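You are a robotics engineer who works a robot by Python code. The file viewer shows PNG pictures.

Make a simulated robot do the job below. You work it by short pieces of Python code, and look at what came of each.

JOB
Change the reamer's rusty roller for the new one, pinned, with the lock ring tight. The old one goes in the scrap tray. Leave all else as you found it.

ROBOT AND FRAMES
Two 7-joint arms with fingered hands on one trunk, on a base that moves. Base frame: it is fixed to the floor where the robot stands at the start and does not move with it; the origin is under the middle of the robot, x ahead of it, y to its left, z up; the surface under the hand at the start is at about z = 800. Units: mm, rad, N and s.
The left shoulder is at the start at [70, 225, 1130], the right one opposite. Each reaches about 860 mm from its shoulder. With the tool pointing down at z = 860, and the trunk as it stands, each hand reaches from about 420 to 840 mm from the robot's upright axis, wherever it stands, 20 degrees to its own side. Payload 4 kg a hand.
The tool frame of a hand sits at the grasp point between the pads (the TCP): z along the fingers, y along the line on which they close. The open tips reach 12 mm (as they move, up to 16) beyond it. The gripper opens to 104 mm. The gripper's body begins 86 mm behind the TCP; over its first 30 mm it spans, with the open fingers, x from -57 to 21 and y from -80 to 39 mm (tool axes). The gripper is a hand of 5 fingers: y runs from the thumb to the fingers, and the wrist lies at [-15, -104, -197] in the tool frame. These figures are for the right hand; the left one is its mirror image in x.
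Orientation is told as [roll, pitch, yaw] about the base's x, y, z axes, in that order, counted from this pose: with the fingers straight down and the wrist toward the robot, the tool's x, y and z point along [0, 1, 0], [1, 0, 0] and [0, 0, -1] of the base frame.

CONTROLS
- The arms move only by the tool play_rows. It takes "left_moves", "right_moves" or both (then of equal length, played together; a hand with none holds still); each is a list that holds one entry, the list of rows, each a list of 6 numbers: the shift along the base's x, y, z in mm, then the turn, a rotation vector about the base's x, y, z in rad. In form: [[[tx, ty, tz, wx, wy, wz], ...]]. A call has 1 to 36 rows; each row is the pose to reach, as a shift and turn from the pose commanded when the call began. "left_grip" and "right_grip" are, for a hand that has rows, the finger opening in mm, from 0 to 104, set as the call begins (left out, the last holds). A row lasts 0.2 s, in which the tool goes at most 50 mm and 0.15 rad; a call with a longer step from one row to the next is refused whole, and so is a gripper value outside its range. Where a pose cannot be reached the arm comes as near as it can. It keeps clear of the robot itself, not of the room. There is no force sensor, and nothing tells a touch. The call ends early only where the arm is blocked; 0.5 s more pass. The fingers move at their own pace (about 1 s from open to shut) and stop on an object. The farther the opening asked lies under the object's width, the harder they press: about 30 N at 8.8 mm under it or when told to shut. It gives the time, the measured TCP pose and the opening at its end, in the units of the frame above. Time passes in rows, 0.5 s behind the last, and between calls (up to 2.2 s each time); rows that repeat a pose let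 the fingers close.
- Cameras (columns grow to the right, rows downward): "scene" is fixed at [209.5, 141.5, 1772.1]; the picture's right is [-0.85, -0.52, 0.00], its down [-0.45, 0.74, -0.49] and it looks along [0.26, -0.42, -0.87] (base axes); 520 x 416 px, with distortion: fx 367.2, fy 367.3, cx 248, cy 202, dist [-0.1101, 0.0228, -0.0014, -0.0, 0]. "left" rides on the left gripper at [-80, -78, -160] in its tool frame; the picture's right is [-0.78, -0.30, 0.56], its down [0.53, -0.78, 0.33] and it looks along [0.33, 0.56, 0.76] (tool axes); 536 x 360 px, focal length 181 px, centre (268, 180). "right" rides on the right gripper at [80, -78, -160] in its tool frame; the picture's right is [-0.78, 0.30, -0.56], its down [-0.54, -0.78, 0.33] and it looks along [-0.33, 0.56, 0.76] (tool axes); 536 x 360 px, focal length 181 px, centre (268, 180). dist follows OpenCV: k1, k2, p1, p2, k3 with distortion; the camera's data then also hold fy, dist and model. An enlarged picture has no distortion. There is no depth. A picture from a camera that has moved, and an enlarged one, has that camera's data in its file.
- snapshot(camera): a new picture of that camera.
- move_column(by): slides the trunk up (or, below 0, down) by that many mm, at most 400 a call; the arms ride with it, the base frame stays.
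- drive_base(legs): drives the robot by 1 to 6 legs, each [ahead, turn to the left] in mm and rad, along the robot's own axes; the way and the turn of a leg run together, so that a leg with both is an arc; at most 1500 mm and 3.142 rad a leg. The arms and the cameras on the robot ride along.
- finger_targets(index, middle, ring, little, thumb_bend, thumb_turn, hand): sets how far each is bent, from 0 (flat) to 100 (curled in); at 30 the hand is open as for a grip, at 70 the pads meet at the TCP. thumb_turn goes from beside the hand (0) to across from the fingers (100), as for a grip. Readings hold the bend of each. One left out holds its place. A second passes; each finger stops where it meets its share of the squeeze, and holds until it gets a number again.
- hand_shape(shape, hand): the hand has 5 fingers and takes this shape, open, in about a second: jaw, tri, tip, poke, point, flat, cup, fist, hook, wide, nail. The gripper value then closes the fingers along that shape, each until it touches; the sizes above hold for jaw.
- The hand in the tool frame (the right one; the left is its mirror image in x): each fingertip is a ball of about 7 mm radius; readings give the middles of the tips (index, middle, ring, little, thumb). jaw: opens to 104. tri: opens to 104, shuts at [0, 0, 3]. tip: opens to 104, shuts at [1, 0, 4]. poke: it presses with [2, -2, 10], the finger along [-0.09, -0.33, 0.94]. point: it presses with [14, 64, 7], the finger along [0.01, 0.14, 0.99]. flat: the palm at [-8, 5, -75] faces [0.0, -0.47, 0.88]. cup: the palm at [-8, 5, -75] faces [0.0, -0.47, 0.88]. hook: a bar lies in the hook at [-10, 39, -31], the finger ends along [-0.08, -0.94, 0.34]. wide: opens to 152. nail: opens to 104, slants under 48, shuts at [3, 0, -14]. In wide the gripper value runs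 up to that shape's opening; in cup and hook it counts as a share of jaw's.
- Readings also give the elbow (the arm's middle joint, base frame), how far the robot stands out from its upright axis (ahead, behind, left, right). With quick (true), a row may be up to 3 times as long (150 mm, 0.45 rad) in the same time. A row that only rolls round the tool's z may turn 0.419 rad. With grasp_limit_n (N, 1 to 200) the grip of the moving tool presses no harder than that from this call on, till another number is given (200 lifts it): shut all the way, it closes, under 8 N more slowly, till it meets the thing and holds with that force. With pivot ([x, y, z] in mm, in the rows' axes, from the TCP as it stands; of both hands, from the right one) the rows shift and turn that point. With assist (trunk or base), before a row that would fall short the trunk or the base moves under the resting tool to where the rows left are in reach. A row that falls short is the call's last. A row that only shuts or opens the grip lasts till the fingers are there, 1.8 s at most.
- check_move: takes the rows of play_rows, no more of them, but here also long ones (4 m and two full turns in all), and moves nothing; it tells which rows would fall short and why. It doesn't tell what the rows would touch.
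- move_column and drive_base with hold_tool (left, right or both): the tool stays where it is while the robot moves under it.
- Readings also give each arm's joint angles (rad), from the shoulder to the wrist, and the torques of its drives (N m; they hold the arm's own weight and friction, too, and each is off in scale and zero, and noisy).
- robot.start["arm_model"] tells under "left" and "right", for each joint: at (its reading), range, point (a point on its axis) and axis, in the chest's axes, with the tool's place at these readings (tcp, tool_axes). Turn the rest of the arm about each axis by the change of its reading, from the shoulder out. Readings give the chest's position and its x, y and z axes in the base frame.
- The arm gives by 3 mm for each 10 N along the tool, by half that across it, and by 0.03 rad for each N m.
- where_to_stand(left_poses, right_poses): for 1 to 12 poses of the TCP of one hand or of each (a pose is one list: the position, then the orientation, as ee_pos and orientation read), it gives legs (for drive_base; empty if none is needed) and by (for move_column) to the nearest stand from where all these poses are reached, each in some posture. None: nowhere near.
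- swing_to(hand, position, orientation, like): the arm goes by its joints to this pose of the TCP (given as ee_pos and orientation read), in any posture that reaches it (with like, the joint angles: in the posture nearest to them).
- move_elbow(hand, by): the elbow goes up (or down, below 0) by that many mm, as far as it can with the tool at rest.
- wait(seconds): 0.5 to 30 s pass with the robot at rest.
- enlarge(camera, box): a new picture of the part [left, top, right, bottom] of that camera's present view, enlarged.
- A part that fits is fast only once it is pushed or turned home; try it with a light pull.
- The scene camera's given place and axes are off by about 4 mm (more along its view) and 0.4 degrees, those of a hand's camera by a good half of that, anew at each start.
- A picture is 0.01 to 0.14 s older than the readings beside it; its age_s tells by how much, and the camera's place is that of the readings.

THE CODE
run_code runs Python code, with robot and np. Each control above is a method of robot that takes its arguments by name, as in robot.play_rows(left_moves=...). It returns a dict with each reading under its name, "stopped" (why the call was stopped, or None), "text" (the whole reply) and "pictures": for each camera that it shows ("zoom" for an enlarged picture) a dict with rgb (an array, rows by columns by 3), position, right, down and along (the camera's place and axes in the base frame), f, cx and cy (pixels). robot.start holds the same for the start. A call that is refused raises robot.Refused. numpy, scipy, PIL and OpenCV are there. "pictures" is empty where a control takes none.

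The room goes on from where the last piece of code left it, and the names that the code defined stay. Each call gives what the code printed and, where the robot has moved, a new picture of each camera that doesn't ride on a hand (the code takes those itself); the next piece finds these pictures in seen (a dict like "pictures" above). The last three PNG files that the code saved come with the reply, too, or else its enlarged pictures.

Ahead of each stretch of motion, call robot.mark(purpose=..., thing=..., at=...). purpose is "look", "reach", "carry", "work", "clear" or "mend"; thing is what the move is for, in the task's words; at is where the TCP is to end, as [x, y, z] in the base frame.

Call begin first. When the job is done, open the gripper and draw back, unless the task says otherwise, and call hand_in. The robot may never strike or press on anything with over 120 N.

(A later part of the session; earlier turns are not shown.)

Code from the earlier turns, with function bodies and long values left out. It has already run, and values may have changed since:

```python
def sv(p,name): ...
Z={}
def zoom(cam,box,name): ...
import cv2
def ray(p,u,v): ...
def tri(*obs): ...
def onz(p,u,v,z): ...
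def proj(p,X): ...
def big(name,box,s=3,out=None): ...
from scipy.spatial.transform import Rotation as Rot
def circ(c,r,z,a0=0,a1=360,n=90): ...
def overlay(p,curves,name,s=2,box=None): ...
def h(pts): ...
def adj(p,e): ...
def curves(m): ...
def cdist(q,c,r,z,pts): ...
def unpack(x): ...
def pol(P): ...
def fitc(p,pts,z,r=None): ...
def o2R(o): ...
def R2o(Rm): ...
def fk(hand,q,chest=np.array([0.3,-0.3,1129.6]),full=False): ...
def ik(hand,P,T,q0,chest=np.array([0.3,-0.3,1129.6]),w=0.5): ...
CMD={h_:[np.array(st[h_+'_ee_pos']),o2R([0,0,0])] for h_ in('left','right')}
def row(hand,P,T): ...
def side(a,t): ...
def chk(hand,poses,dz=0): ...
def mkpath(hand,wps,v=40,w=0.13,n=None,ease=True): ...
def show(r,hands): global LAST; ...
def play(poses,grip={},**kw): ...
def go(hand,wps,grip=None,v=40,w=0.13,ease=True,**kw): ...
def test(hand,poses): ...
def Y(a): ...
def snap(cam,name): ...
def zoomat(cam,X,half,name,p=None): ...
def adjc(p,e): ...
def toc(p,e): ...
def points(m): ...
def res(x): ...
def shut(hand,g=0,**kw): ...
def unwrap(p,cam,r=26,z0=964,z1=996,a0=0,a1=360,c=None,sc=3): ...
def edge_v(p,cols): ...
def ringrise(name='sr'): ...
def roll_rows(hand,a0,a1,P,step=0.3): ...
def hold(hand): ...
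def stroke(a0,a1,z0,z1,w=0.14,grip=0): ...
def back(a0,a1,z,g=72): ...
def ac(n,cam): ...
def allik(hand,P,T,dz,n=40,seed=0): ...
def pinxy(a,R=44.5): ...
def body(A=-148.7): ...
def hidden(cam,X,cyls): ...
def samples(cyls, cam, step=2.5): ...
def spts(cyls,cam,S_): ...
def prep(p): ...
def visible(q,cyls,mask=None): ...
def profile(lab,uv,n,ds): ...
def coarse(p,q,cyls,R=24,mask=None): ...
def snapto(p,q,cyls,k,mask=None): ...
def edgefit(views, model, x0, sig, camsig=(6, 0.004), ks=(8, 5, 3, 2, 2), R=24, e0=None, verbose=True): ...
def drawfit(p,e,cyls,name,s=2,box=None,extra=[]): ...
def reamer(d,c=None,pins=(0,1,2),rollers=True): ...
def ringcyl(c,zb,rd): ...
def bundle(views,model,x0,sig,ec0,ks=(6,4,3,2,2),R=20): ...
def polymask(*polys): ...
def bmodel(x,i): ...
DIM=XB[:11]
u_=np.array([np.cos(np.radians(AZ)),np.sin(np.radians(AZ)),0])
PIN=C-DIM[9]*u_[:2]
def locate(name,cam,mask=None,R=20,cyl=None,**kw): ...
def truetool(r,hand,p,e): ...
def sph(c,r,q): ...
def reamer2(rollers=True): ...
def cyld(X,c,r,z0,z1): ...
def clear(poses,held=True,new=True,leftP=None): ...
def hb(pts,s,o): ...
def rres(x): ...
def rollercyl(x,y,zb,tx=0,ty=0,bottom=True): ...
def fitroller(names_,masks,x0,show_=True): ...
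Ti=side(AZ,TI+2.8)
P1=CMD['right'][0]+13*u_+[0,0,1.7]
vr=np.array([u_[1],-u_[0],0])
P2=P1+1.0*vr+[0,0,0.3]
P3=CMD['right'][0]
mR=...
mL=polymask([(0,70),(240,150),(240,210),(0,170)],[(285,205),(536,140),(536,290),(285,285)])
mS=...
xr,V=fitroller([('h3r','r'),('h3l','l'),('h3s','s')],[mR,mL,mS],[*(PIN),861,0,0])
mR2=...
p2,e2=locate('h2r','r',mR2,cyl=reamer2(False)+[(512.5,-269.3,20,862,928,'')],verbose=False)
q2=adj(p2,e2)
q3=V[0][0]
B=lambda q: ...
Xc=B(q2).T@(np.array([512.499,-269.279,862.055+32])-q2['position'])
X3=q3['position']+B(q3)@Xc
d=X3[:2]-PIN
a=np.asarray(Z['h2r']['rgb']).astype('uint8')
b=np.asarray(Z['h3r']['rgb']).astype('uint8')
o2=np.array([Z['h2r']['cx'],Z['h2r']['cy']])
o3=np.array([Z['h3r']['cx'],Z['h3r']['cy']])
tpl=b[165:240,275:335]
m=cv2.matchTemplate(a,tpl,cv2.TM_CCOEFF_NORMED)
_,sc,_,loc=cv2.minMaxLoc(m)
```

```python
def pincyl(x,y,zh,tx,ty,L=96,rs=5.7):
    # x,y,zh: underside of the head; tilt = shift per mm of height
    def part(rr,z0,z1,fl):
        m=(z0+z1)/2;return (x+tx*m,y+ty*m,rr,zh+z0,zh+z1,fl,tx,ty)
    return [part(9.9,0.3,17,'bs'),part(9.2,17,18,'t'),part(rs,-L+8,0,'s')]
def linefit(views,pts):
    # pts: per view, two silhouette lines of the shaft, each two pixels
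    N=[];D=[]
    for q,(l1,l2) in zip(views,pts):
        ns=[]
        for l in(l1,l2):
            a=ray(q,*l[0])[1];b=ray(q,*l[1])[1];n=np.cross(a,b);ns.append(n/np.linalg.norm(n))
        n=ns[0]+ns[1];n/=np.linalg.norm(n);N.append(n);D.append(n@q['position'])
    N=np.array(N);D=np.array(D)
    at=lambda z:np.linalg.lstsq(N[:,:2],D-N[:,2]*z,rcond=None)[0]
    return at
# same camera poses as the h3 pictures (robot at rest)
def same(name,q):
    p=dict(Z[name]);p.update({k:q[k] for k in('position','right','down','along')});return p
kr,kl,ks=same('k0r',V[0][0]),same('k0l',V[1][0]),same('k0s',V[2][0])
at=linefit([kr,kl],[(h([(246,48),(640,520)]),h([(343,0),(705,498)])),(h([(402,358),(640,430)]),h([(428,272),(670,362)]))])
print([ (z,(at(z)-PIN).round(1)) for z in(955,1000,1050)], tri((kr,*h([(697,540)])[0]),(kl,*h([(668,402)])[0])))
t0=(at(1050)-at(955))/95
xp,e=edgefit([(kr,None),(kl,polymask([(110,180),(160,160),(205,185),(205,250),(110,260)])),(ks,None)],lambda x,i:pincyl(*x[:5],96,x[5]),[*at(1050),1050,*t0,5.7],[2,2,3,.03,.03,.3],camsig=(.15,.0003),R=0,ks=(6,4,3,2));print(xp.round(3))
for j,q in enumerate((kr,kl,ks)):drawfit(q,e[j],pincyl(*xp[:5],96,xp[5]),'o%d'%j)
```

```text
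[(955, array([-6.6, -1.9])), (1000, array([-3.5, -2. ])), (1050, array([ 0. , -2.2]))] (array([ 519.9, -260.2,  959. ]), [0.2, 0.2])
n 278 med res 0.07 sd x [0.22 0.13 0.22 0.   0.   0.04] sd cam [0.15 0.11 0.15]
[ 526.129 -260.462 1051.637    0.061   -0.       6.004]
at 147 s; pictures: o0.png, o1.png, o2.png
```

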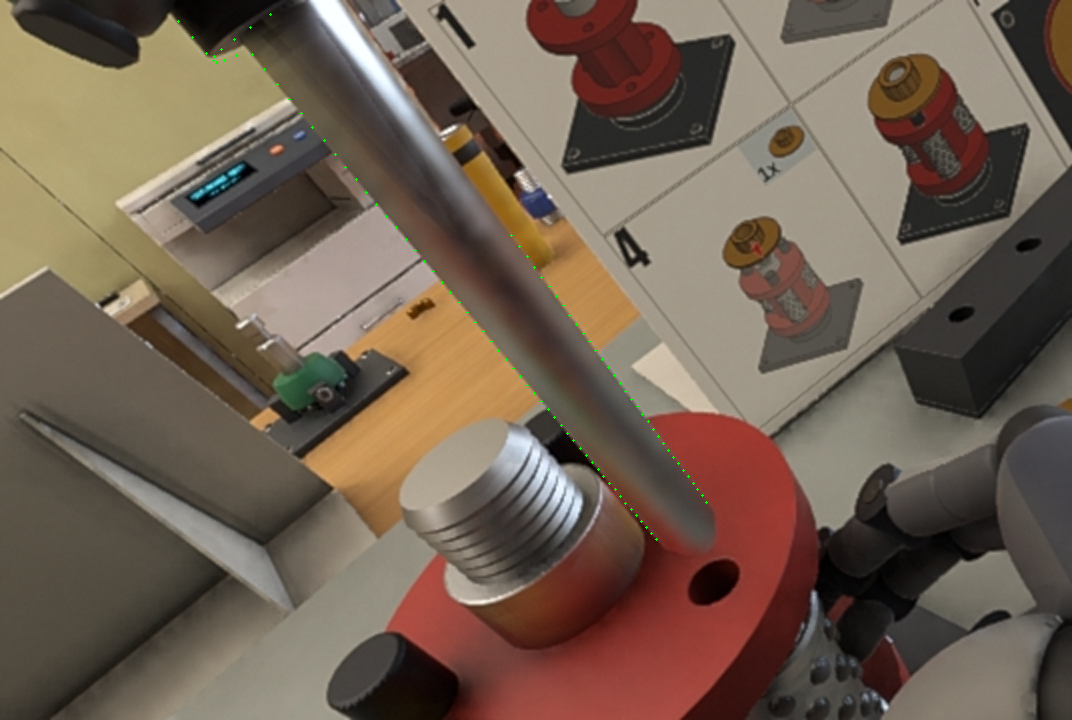

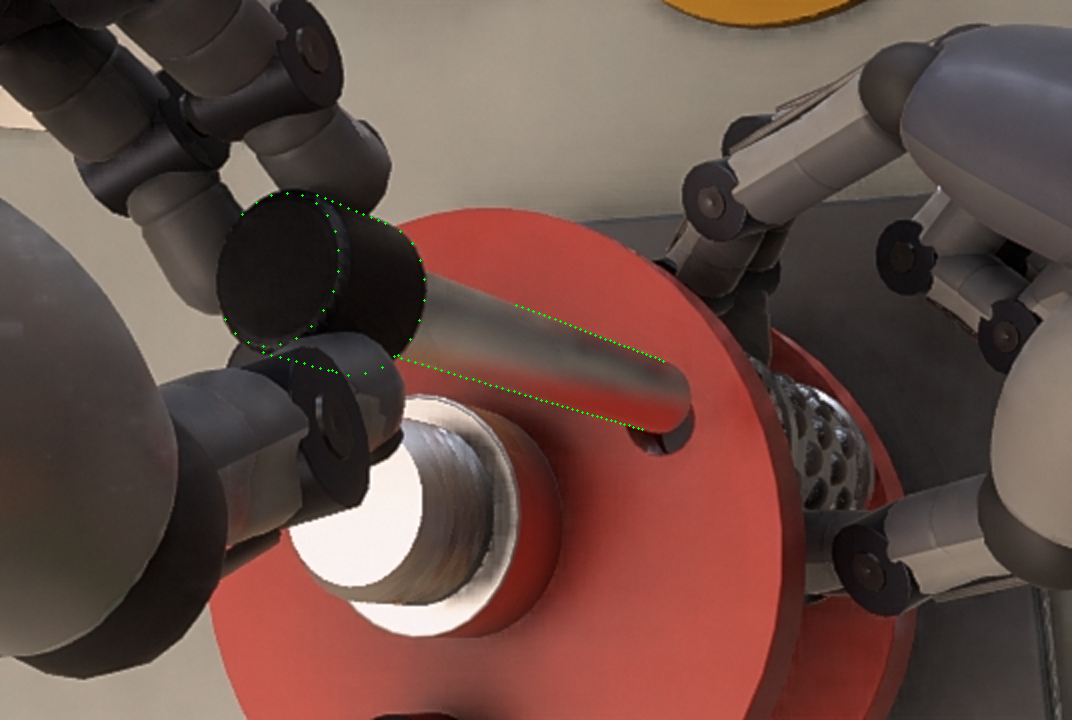

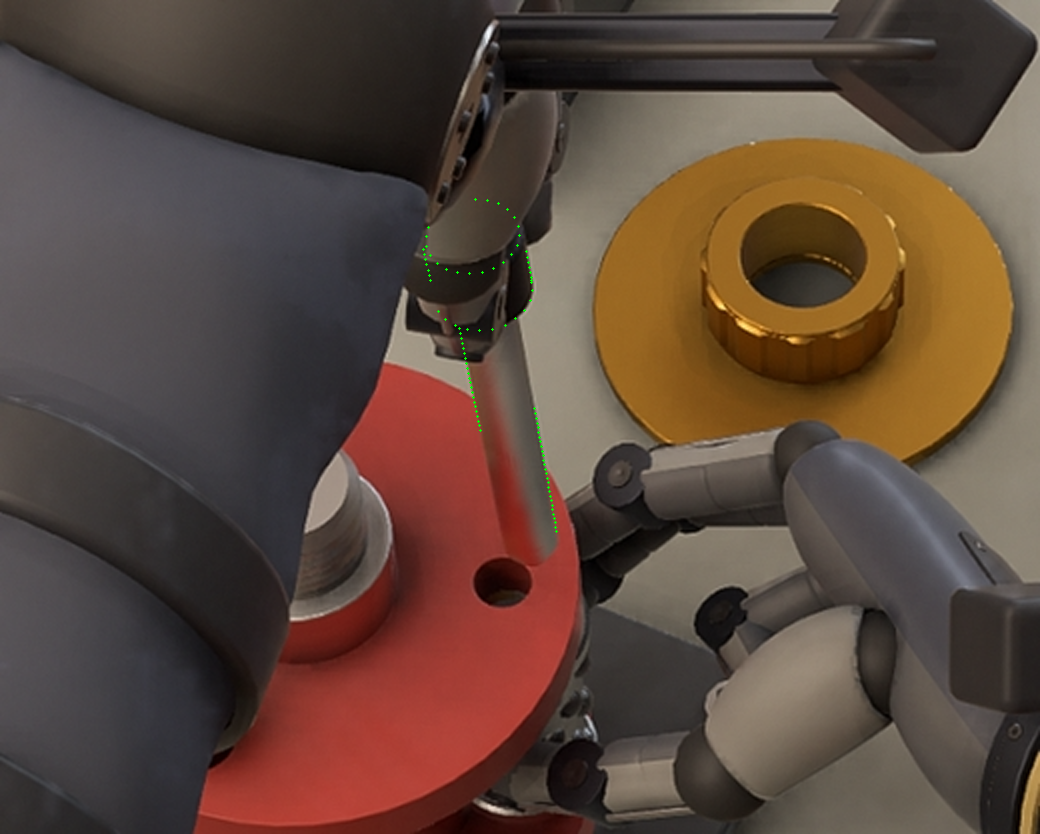

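```python
robot.mark(purpose='carry',thing='new roller and its pin',at=[*map(float,(CMD['right'][0]+0.9*u_+1.1*vr+[0,0,-1.2]).round(1))])
PR=CMD['right'][0]+0.9*u_+1.1*vr+[0,0,-1.2]
TL=Rot.from_rotvec([0,-0.061,0]).as_matrix()@CMD['left'][1];PL2=CMD['left'][0]+[1.3,1.8,-10]
lp=mkpath('left',[(PL2,TL)],v=3.5,w=.02,ease=False)
play({'left':lp,'right':[(PR,Ti)]})
zoomat('left',np.r_[PIN,895],48,'h4l')
pl,el=locate('h4l','l',polymask([(0,40),(240,130),(240,210),(0,170)],[(285,205),(536,140),(536,290),(285,285)]),cyl=reamer2(True),R=8)
overlay(adj(pl,el),[circ(PIN,17.8,862.8),circ(PIN,17.8,866.4),circ(PIN,17.9,923.7)],'o1',3,[150,60,420,300])
```

```text
t 148.3 stopped: None
left [ 530.7 -255.9 1055.1] [0.052, -0.029, -1.021] err [ 0.4 -0.7 -0.1] [0.002 0.002 0.001] gap 10.2 
  q [1.52, -0.201, -1.538, 1.148, 1.213, -0.972, 0.398] tau [16.52, -0.24, 6.43, 1.44, -0.31, 0.86, 0.4] elbow [392.1, 142.2, 1244.4] 
  tips [[-10.6, 12.0, 4.8], [7.7, 10.5, 3.0], [24.4, -4.1, -66.0], [36.7, -4.8, -71.2], [-0.3, -14.1, 3.4]]
right [ 525.8 -259.5  894.6] [1.034, -0.003, -1.017] err [0.2 1.8 0.1] [-0.002 -0.002  0.004] gap 26.5 
  q [-0.089, 0.744, -0.485, 2.016, -0.459, -0.871, 2.47] tau [6.59, 5.71, 4.64, 6.95, -1.12, 0.59, -0.05] elbow [66.9, -446.4, 1011.0] 
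  tips [[8.8, 21.5, 4.4], [-9.6, 20.4, 4.1], [-24.7, -3.6, -65.8], [-37.1, -5.2, -70.1], [0.5, -22.7, 3.1]]
h4l 5.58 times; it has an f, cx and cy of its own (360, 536, 3)
n 175 med res 0.24 sd x [1.] sd cam [0.38 0.71 0.36]
at 148 s; pictures: scene, h4l.png, o1.png
```

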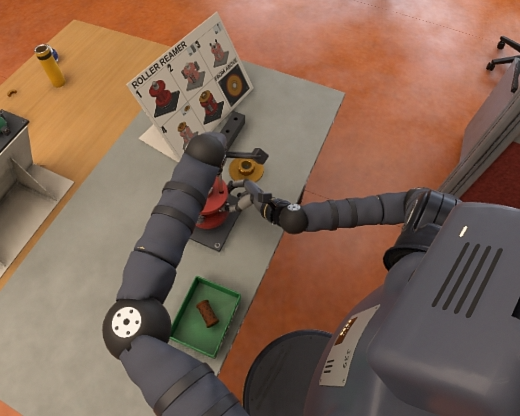

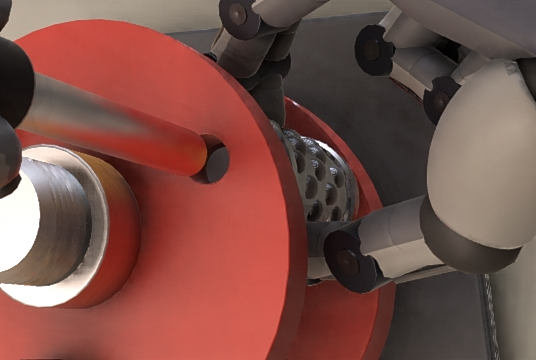

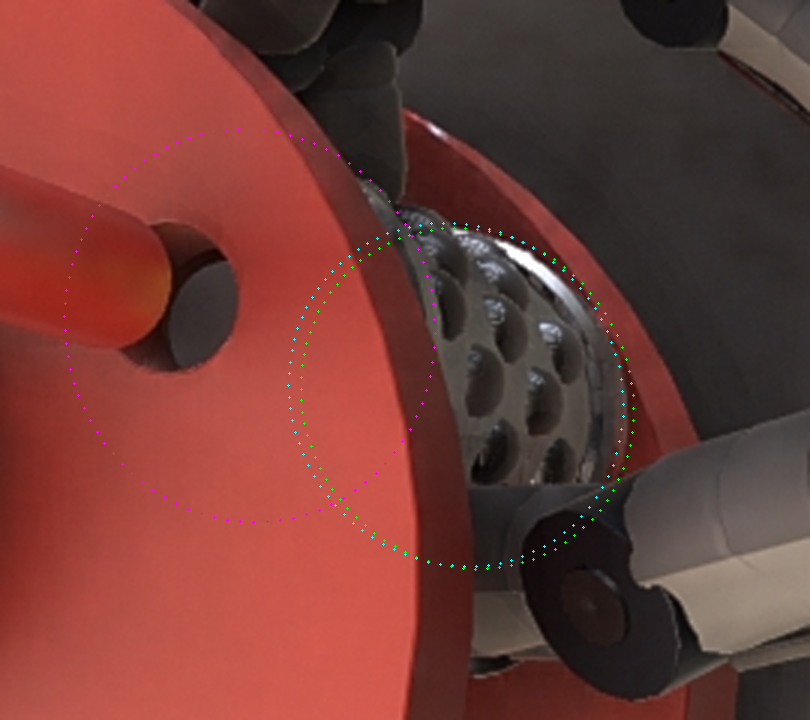

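```python
PB=PR-60*u_+[0,0,6]
robot.mark(purpose='clear',thing='new roller',at=[*map(float,PB.round(1))])
play({'right':hold('right')+[(PR-d*u_+[0,0,z],Ti) for d,z in((6,0),(22,0),(45,3),(60,6))]},{'right':58})
def lookpin(tag,zh,mid=985):
    zoomat('left',[*PIN,mid],66,tag+'l');zoomat('right',[*PIN,mid],110,tag+'r');zoomat('scene',[*PIN,mid-15],43,tag+'s')
    V=[];oc=[(*PIN,8,DIM[1]+3,zh,''),(*PIN,38,zh-4,zh+150,'')]
    for n,cam in((tag+'r','r'),(tag+'l','l'),(tag+'s','s')):
        p,e=locate(n,cam,None,cyl=reamer2(True)+oc,R=10 if cam!='s' else 2,camsig=(3,.002) if cam!='s' else (.3,.0003),verbose=False);print(n,e.round(3));V.append(adj(p,e))
    return V
def fitpin(V,x0):
    oc=[(*k[:5],'') for k in reamer2(False)[:2]]
    xp,e=edgefit([(q,None) for q in V],lambda x,i:pincyl(*x,96,6.0)+oc,x0,[2,2,3,.03,.03],camsig=(.15,.0003),R=0,ks=(8,6,4,3,2))
    tip=xp[:2]-95*xp[3:5];print('pin',xp.round(3),'head off',(xp[:2]-PIN).round(2),'tip off',(tip-PIN).round(2),'tip z',(xp[2]-95).round(1))
    for j,q in enumerate(V):drawfit(q,e[j],pincyl(*xp,96,6.0)+reamer2(True),'o%d'%j,extra=[circ(PIN,17.8,862.8)])
    return xp
V=lookpin('k1',1041.6);xp=fitpin(V,[*PIN,1041.6,0,0])
```

```text
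t 150.8 stopped: None
right [ 474.4 -290.4  900.8] [1.036, -0.003, -1.017] err [-0.1  2.3  0.3] [-0.001 -0.004  0.004] gap 58.1 
  q [-0.311, 0.881, -0.375, 2.143, -0.52, -0.845, 2.604] tau [3.95, 6.73, 4.15, 5.18, -0.94, 0.03, -0.19] elbow [20.6, -475.8, 1047.6] 
  tips [[8.8, 36.2, 4.3], [-8.5, 36.0, 4.4], [-25.2, -7.1, -55.6], [-37.2, -9.4, -60.2], [0.9, -37.0, 2.5]]
k1l 4.05 times; it has an f, cx and cy of its own (360, 536, 3)
k1r 2.44 times; it has an f, cx and cy of its own (360, 536, 3)
k1s 6.02 times; it has an f, cx and cy of its own (417, 520, 3)
k1r [-0.099  0.145  2.387 -0.     0.001  0.   ]
k1l [-0.621 -0.717 -0.888  0.    -0.     0.   ]
k1s [-0.065  0.044 -0.044  0.     0.    -0.   ]
n 336 med res 0.08 sd x [0.22 0.12 0.18 0.   0.  ] sd cam [0.15 0.12 0.14]
pin [ 527.833 -257.917 1042.794   -0.012    0.004] head off [-0.28  0.82] tip off [0.82 0.46] tip z 947.8
at 151 s; pictures: scene, o0.png, o1.png, o2.png
```

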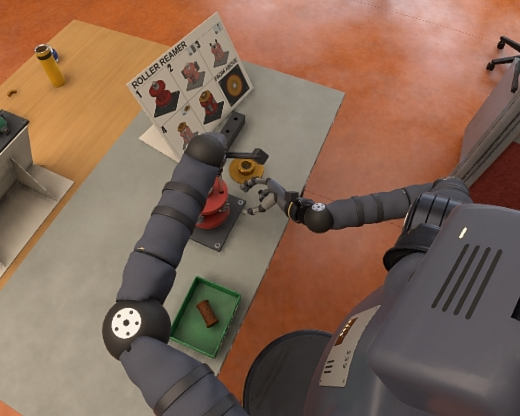

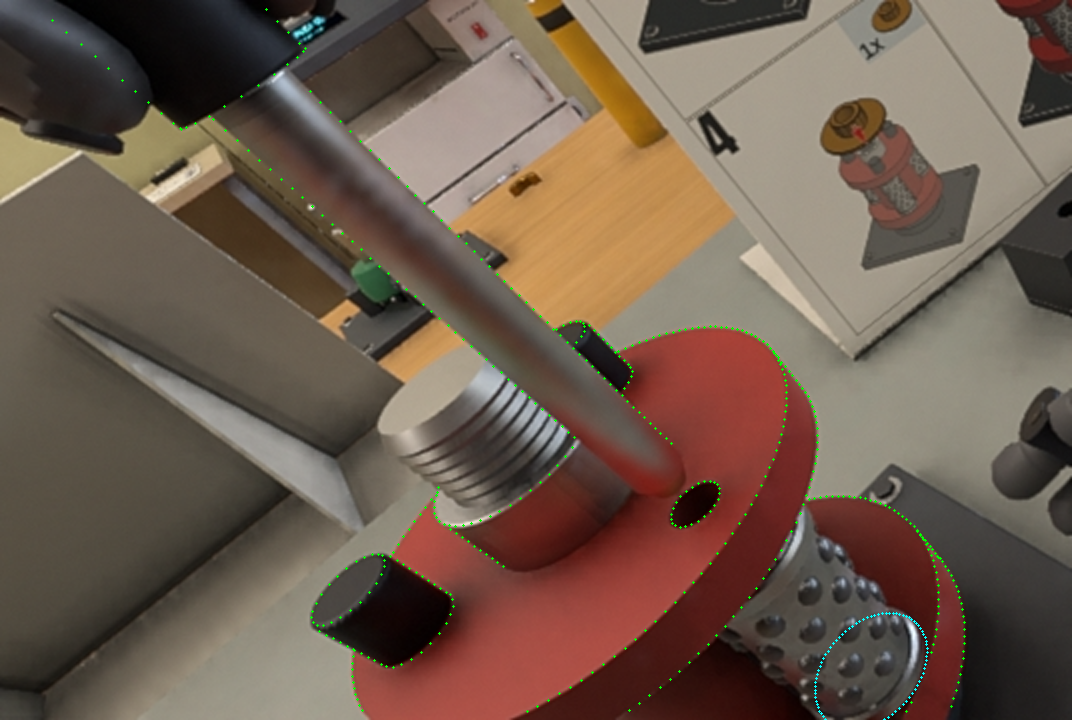

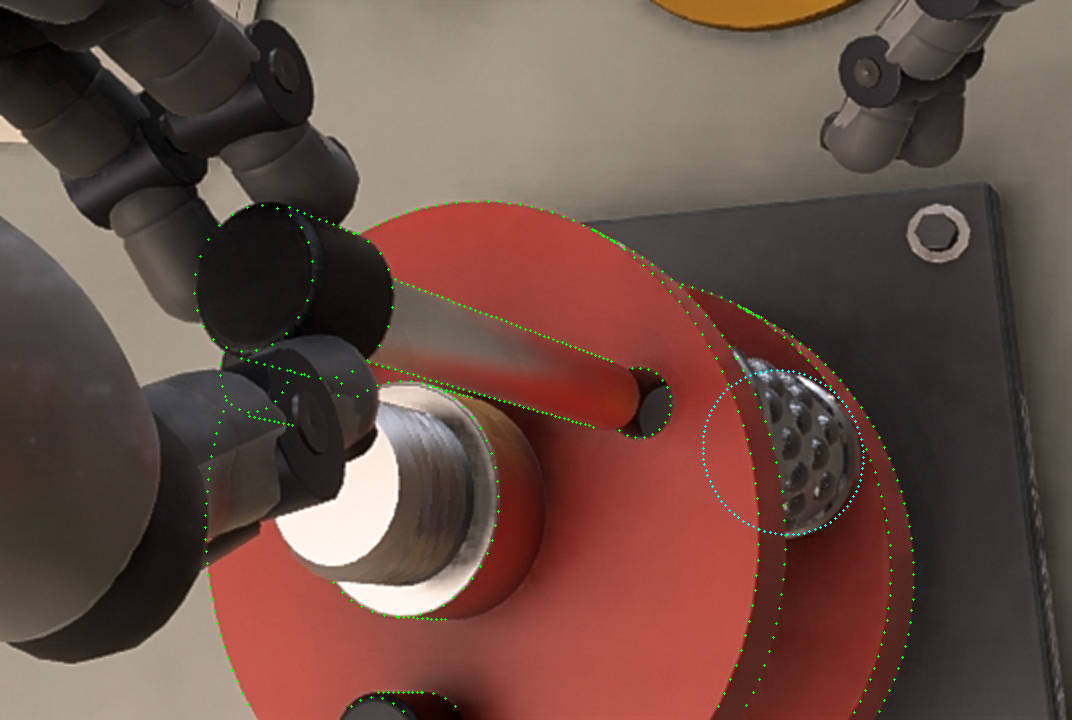

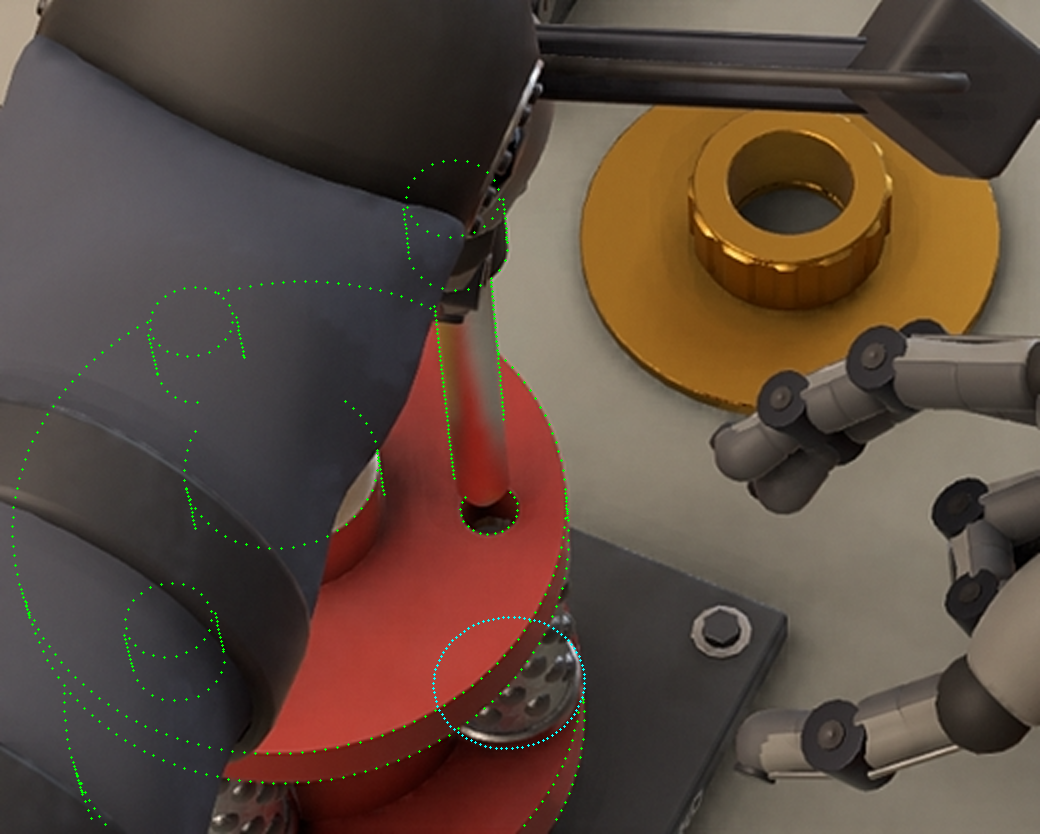

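```python
robot.mark(purpose='work',thing='pin of the new roller',at=[*map(float,PIN.round(1)),953])
TL2=Rot.from_rotvec([0.003,0.010,0]).as_matrix()@CMD['left'][1];PL3=CMD['left'][0]+[0.2,-0.7,0]
play({'left':[(PL3-[0,0,z],TL2) for z in(2,5,9,14,19,24,29,34)]})
V=lookpin('k2',1009,965);xp=fitpin(V,[*PIN,1009,0,0])
```

```text
t 152.8 stopped: None
left [ 530.5 -255.5 1023.3] [0.045, -0.02, -1.022] err [0.  0.4 2.1] [ 0.003  0.002 -0.   ] gap 10.3 
  q [1.464, -0.208, -1.562, 1.127, 1.182, -0.939, 0.394] tau [16.05, -0.53, 5.41, 1.69, -0.21, 0.9, 0.46] elbow [386.1, 135.1, 1226.3] 
  tips [[-11.1, 13.2, 3.4], [7.7, 10.5, 3.0], [24.4, -4.1, -66.0], [36.7, -4.8, -71.2], [-1.0, -13.6, 2.8]]
k2l 4.06 times; it has an f, cx and cy of its own (360, 536, 3)
k2r 2.44 times; it has an f, cx and cy of its own (360, 536, 3)
k2s 6.02 times; it has an f, cx and cy of its own (417, 520, 3)
k2r [ 0.099  0.172  2.282 -0.     0.     0.   ]
k2l [-1.453 -0.153 -2.074  0.     0.001 -0.   ]
k2s [-0.055  0.026 -0.029  0.     0.    -0.   ]
n 310 med res 0.22 sd x [0.22 0.12 0.19 0.   0.  ] sd cam [0.15 0.12 0.14]
pin [ 527.216 -258.718 1009.925   -0.013   -0.002] head off [-0.9   0.02] tip off [0.33 0.2 ] tip z 914.9
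at 153 s; pictures: scene, o0.png, o1.png, o2.png
```

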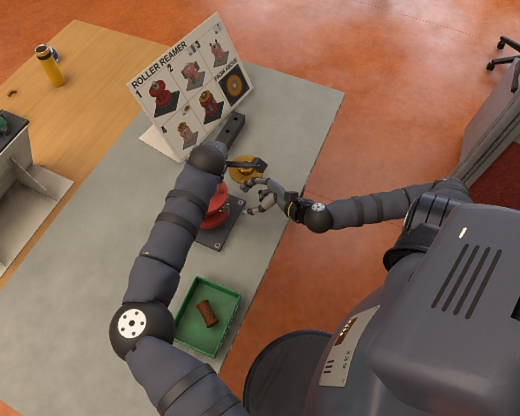

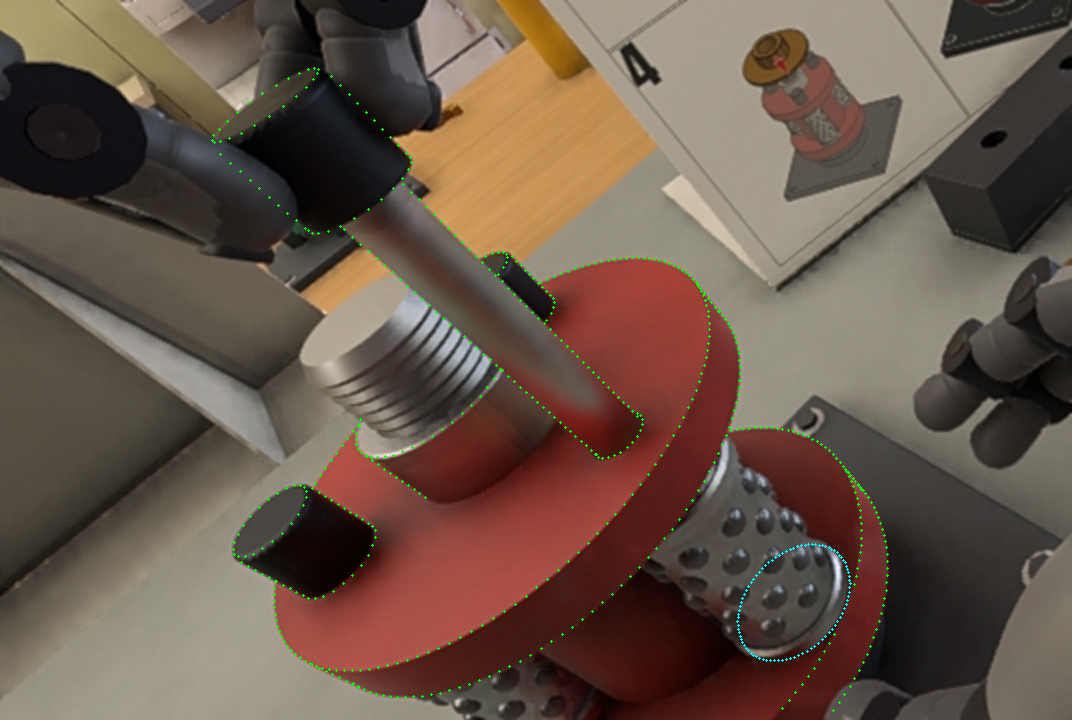

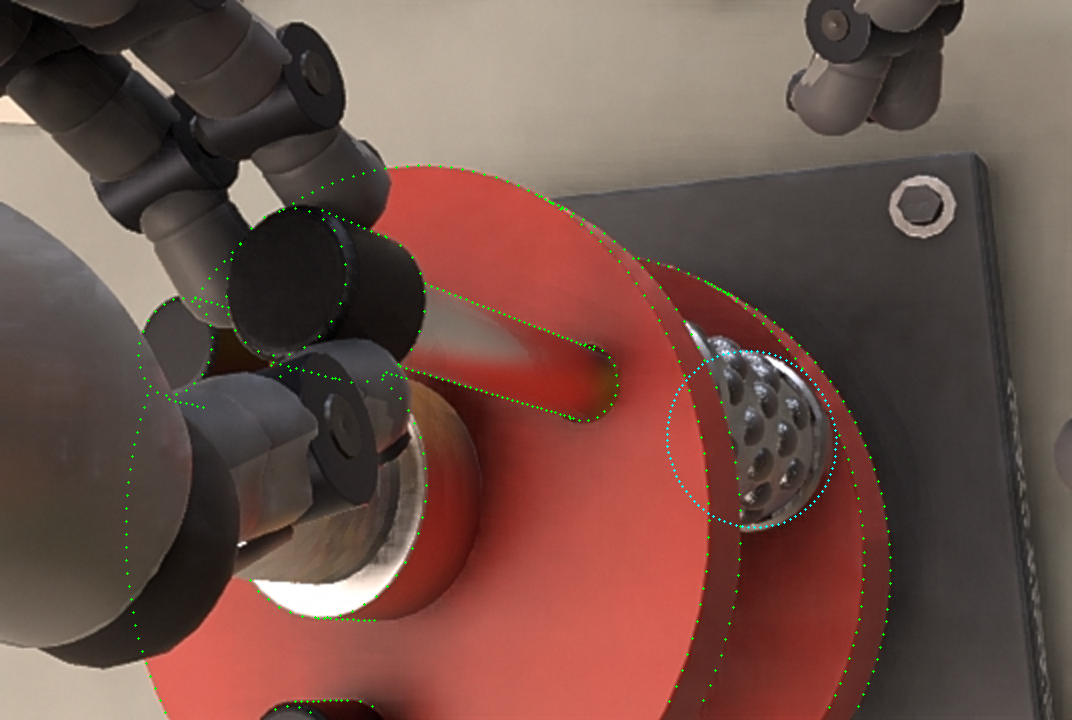

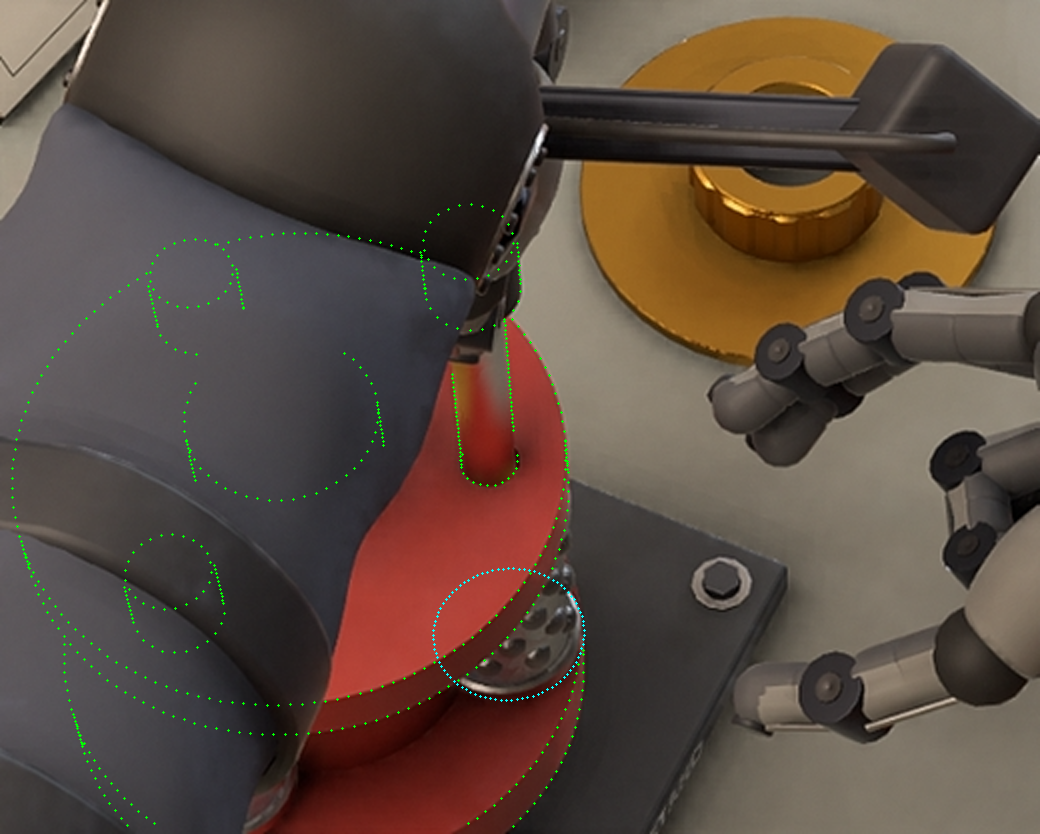

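```python
PL4=CMD['left'][0]+[0.8,0,0];TL3=Rot.from_rotvec([0,0.006,0]).as_matrix()@TL2
play({'left':[(PL4-[0,0,z],TL3) for z in(4,12,22,32,41,48,53,57,61)]})
V=lookpin('k3',949,945);xp=fitpin(V,[*PIN,949,0,0])
```

```text
t 154.9 stopped: None
left [ 530.8 -255.3  960.8] [0.045, -0.022, -1.023] err [-0.5  0.6  0.6] [ 0.002 -0.005 -0.001] gap 10.4 
  q [1.368, -0.225, -1.634, 1.066, 1.124, -0.841, 0.391] tau [16.17, -1.88, 5.42, 1.47, -0.49, 1.07, 0.38] elbow [378.9, 134.4, 1196.0] 
  tips [[-9.0, 12.9, 3.6], [9.3, 9.8, 3.0], [24.4, -4.1, -66.0], [36.7, -4.8, -71.2], [-1.6, -14.0, 2.4]]
k3l 4.05 times; it has an f, cx and cy of its own (360, 536, 3)
k3r 2.43 times; it has an f, cx and cy of its own (360, 536, 3)
k3s 6.02 times; it has an f, cx and cy of its own (417, 520, 3)
k3r [ 0.218  0.179  2.116 -0.     0.     0.   ]
k3l [-1.006  0.199  0.807  0.001  0.001  0.   ]
k3s [-0.041  0.087  0.034  0.     0.     0.   ]
n 139 med res 0.39 sd x [0.32 0.14 0.33 0.01 0.  ] sd cam [0.15 0.13 0.14]
pin [ 528.78  -259.142  948.461   -0.037   -0.013] head off [ 0.67 -0.4 ] tip off [4.15 0.84] tip z 853.5
at 155 s; pictures: scene, o0.png, o1.png, o2.png
```

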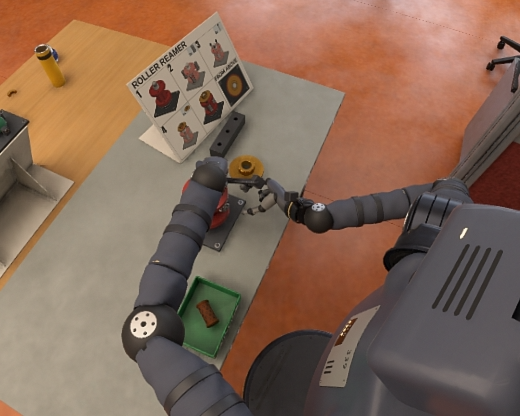

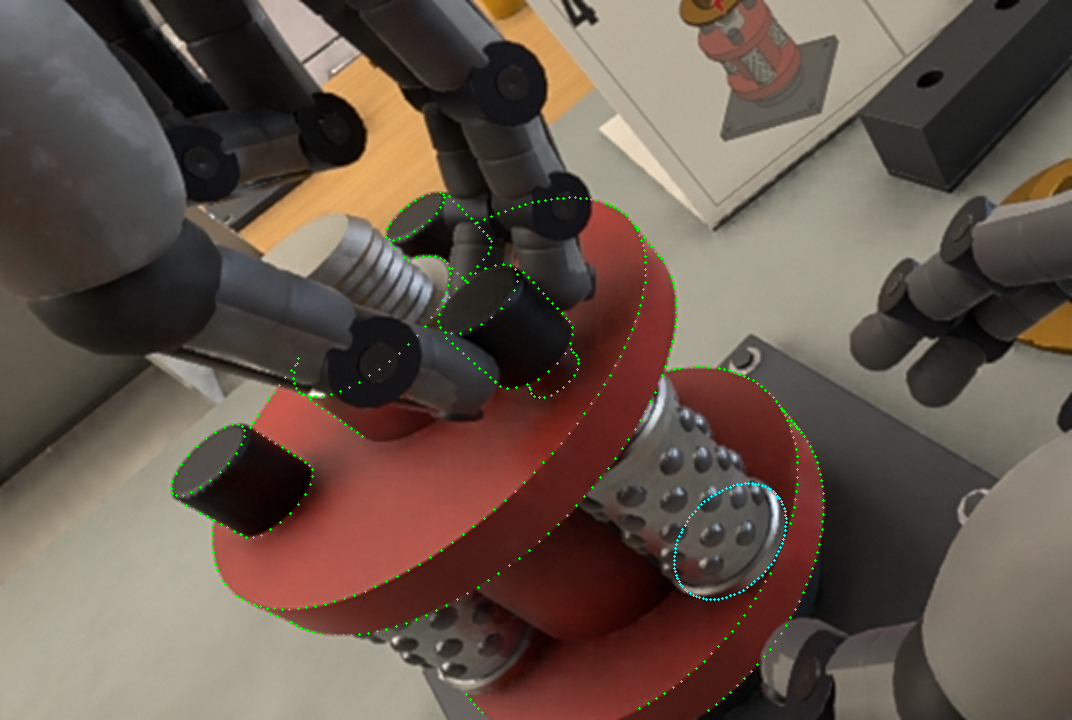

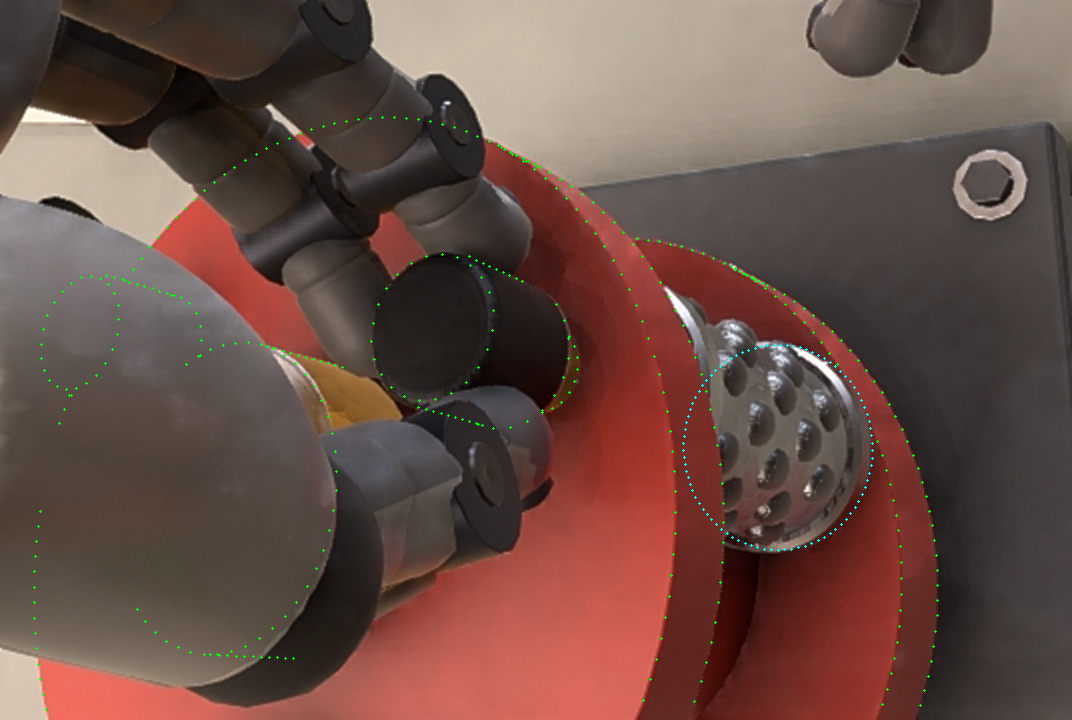

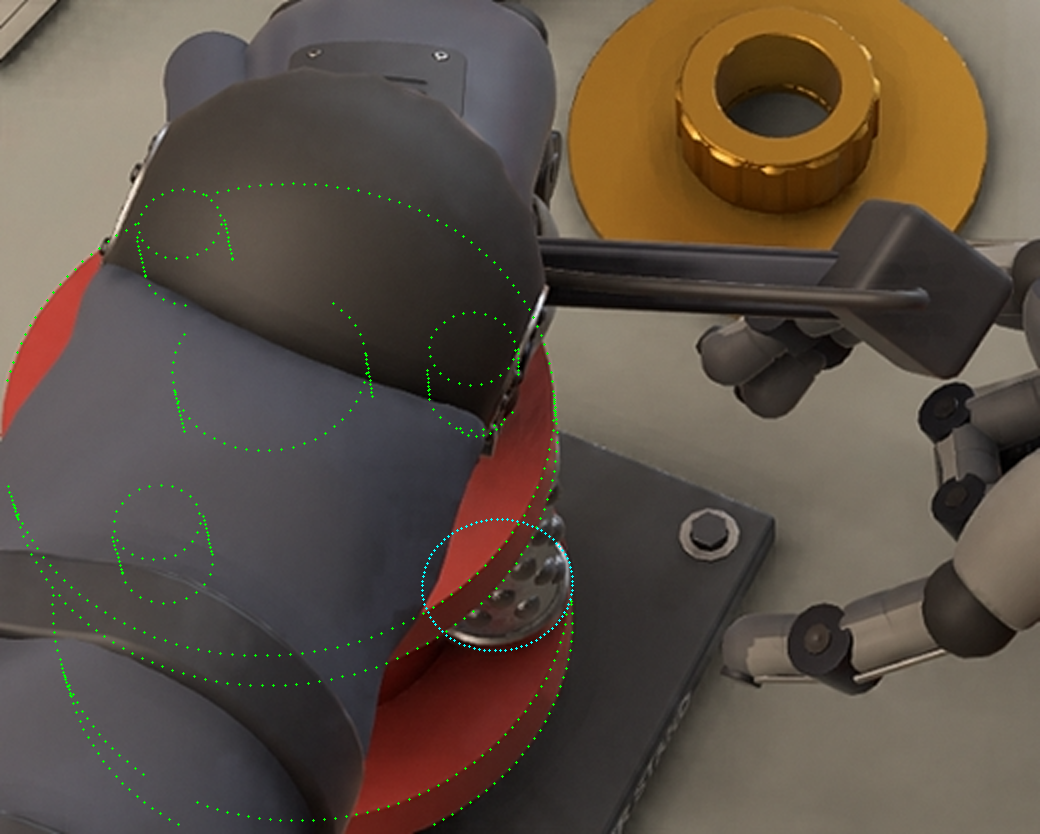

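```python
PL5=CMD['left'][0]
play({'left':[(PL5-[0,0,z],TL3) for z in(3,6,8.5,10.5)]})
def headheights(name,cam,mask=None,R=10):
    p=ac(name,cam)
    def mod(x,i):
        cy=reamer(DIM,pins=(1,2));return cy+[(PIN[0],PIN[1],DIM[7],DIM[1]+x[0],DIM[8]-.8+x[0],'bs'),(PIN[0],PIN[1],DIM[7]-.7,DIM[8]-1+x[0],DIM[8]+x[0],'t')]
    x,e=edgefit([(p,mask)],mod,[0.],[2.],camsig=(3,.002),R=R,ks=(6,4,3,2));print(name,'head proud by',x.round(2));drawfit(p,e[0],mod(x,0),'o'+name);return x
zoomat('right',[*PIN,940],70,'k4r');headheights('k4r','r')
```

```text
t 155.9 stopped: None
left [ 530.7 -255.2  954.1] [0.045, -0.022, -1.021] err [-0.6  0.7  4.4] [ 0.002 -0.005  0.001] gap 10.8 
  q [1.351, -0.229, -1.641, 1.054, 1.112, -0.829, 0.389] tau [12.79, -2.23, 3.89, 1.68, -0.14, 0.77, 0.43] elbow [380.7, 134.3, 1189.6] 
  tips [[-9.4, 12.5, 4.5], [9.3, 9.8, 3.0], [24.4, -4.1, -66.0], [36.7, -4.8, -71.2], [-1.6, -14.0, 2.4]]
k4r 3.83 times; it has an f, cx and cy of its own (360, 536, 3)
n 379 med res 0.25 sd x [0.14] sd cam [0.17 0.36 0.22]
k4r head proud by [0.28]
at 156 s; pictures: scene, k4r.png, ok4r.png
```

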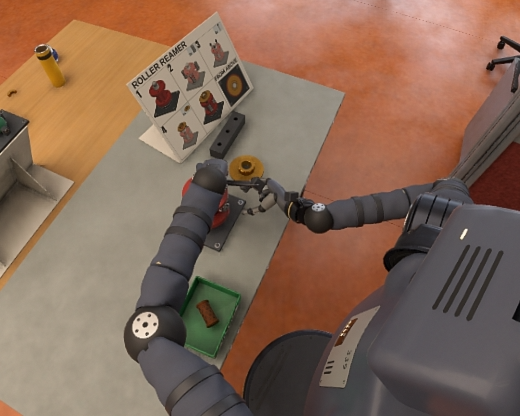

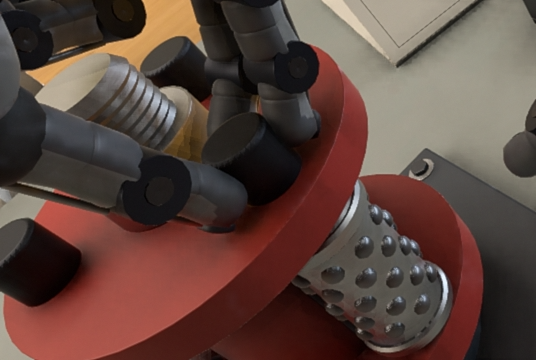

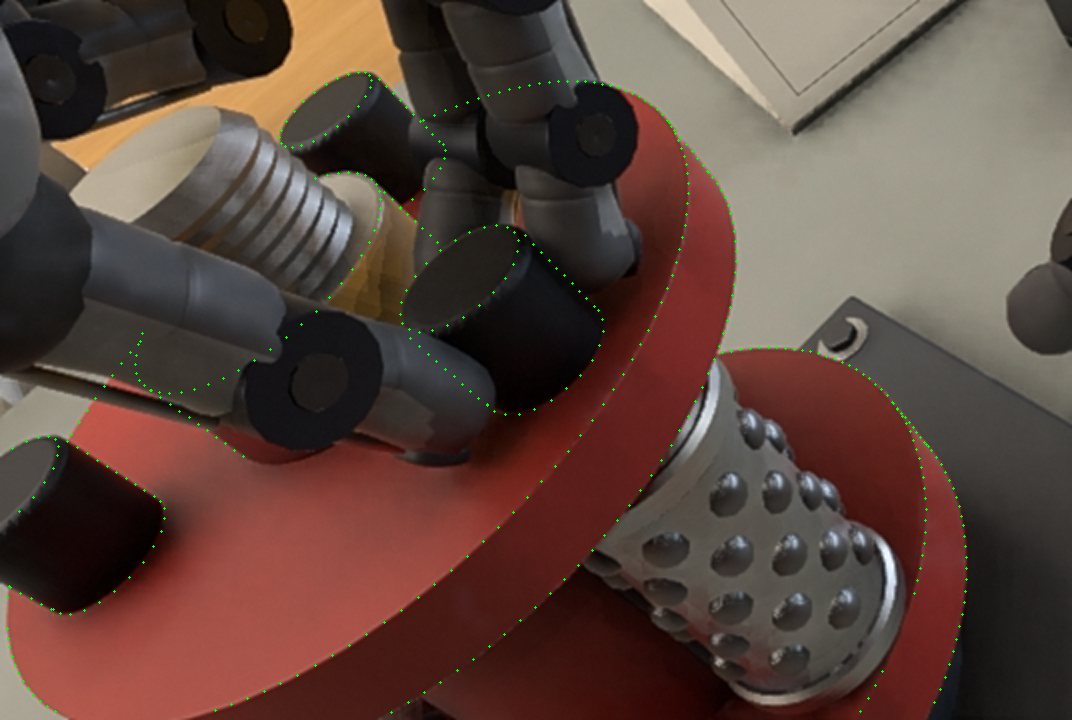

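```python
headheights('b0z','r');headheights('c0r','r')
PL6=CMD['left'][0].copy()
play({'left':[(PL6-[0,0,z],TL3) for z in(1.5,3,3.5)]})
zoomat('right',[*PIN,940],70,'k5r');headheights('k5r','r')
play({'left':[(PL6+[0,0,z],TL3) for z in(0,3.5,6.5)]})
zoomat('right',[*PIN,940],70,'k6r');headheights('k6r','r')
```

```text
n 491 med res 0.23 sd x [0.13] sd cam [0.18 0.32 0.23]
b0z head proud by [0.12]
n 459 med res 0.24 sd x [0.14] sd cam [0.2  0.34 0.26]
c0r head proud by [0.07]
t 156.6 stopped: None
left [ 530.2 -255.6  953.6] [0.049, -0.027, -1.023] err [-1.1  0.3  7.4] [-0.    -0.011 -0.001] gap 11.4 
  q [1.349, -0.227, -1.641, 1.058, 1.105, -0.826, 0.393] tau [10.2, -1.8, 2.27, 1.21, 0.12, 0.22, 0.34] elbow [380.7, 134.3, 1189.6] 
  tips [[-8.4, 13.8, 3.4], [9.3, 9.8, 3.0], [24.4, -4.1, -66.0], [36.7, -4.8, -71.2], [-1.6, -14.0, 2.4]]
k5r 3.83 times; it has an f, cx and cy of its own (360, 536, 3)
n 376 med res 0.25 sd x [0.14] sd cam [0.17 0.36 0.22]
k5r head proud by [0.18]
t 157.6 stopped: None
left [ 530.1 -254.9  956. ] [0.042, -0.021, -1.023] err [-1.2  1.  -0.2] [ 0.001 -0.002 -0.002] gap 11.1 
  q [1.354, -0.223, -1.635, 1.066, 1.11, -0.836, 0.391] tau [17.56, -1.88, 5.9, 0.74, -0.66, 0.85, 0.27] elbow [379.4, 132.3, 1190.6] 
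  tips [[-8.4, 13.8, 3.4], [9.7, 10.2, 2.3], [24.4, -4.1, -66.0], [36.7, -4.8, -71.2], [-0.3, -13.0, 3.1]]
k6r 3.83 times; it has an f, cx and cy of its own (360, 536, 3)
n 374 med res 0.25 sd x [0.14] sd cam [0.18 0.35 0.22]
k6r head proud by [1.15]
at 158 s; pictures: scene, ok5r.png, k6r.png, ok6r.png
```

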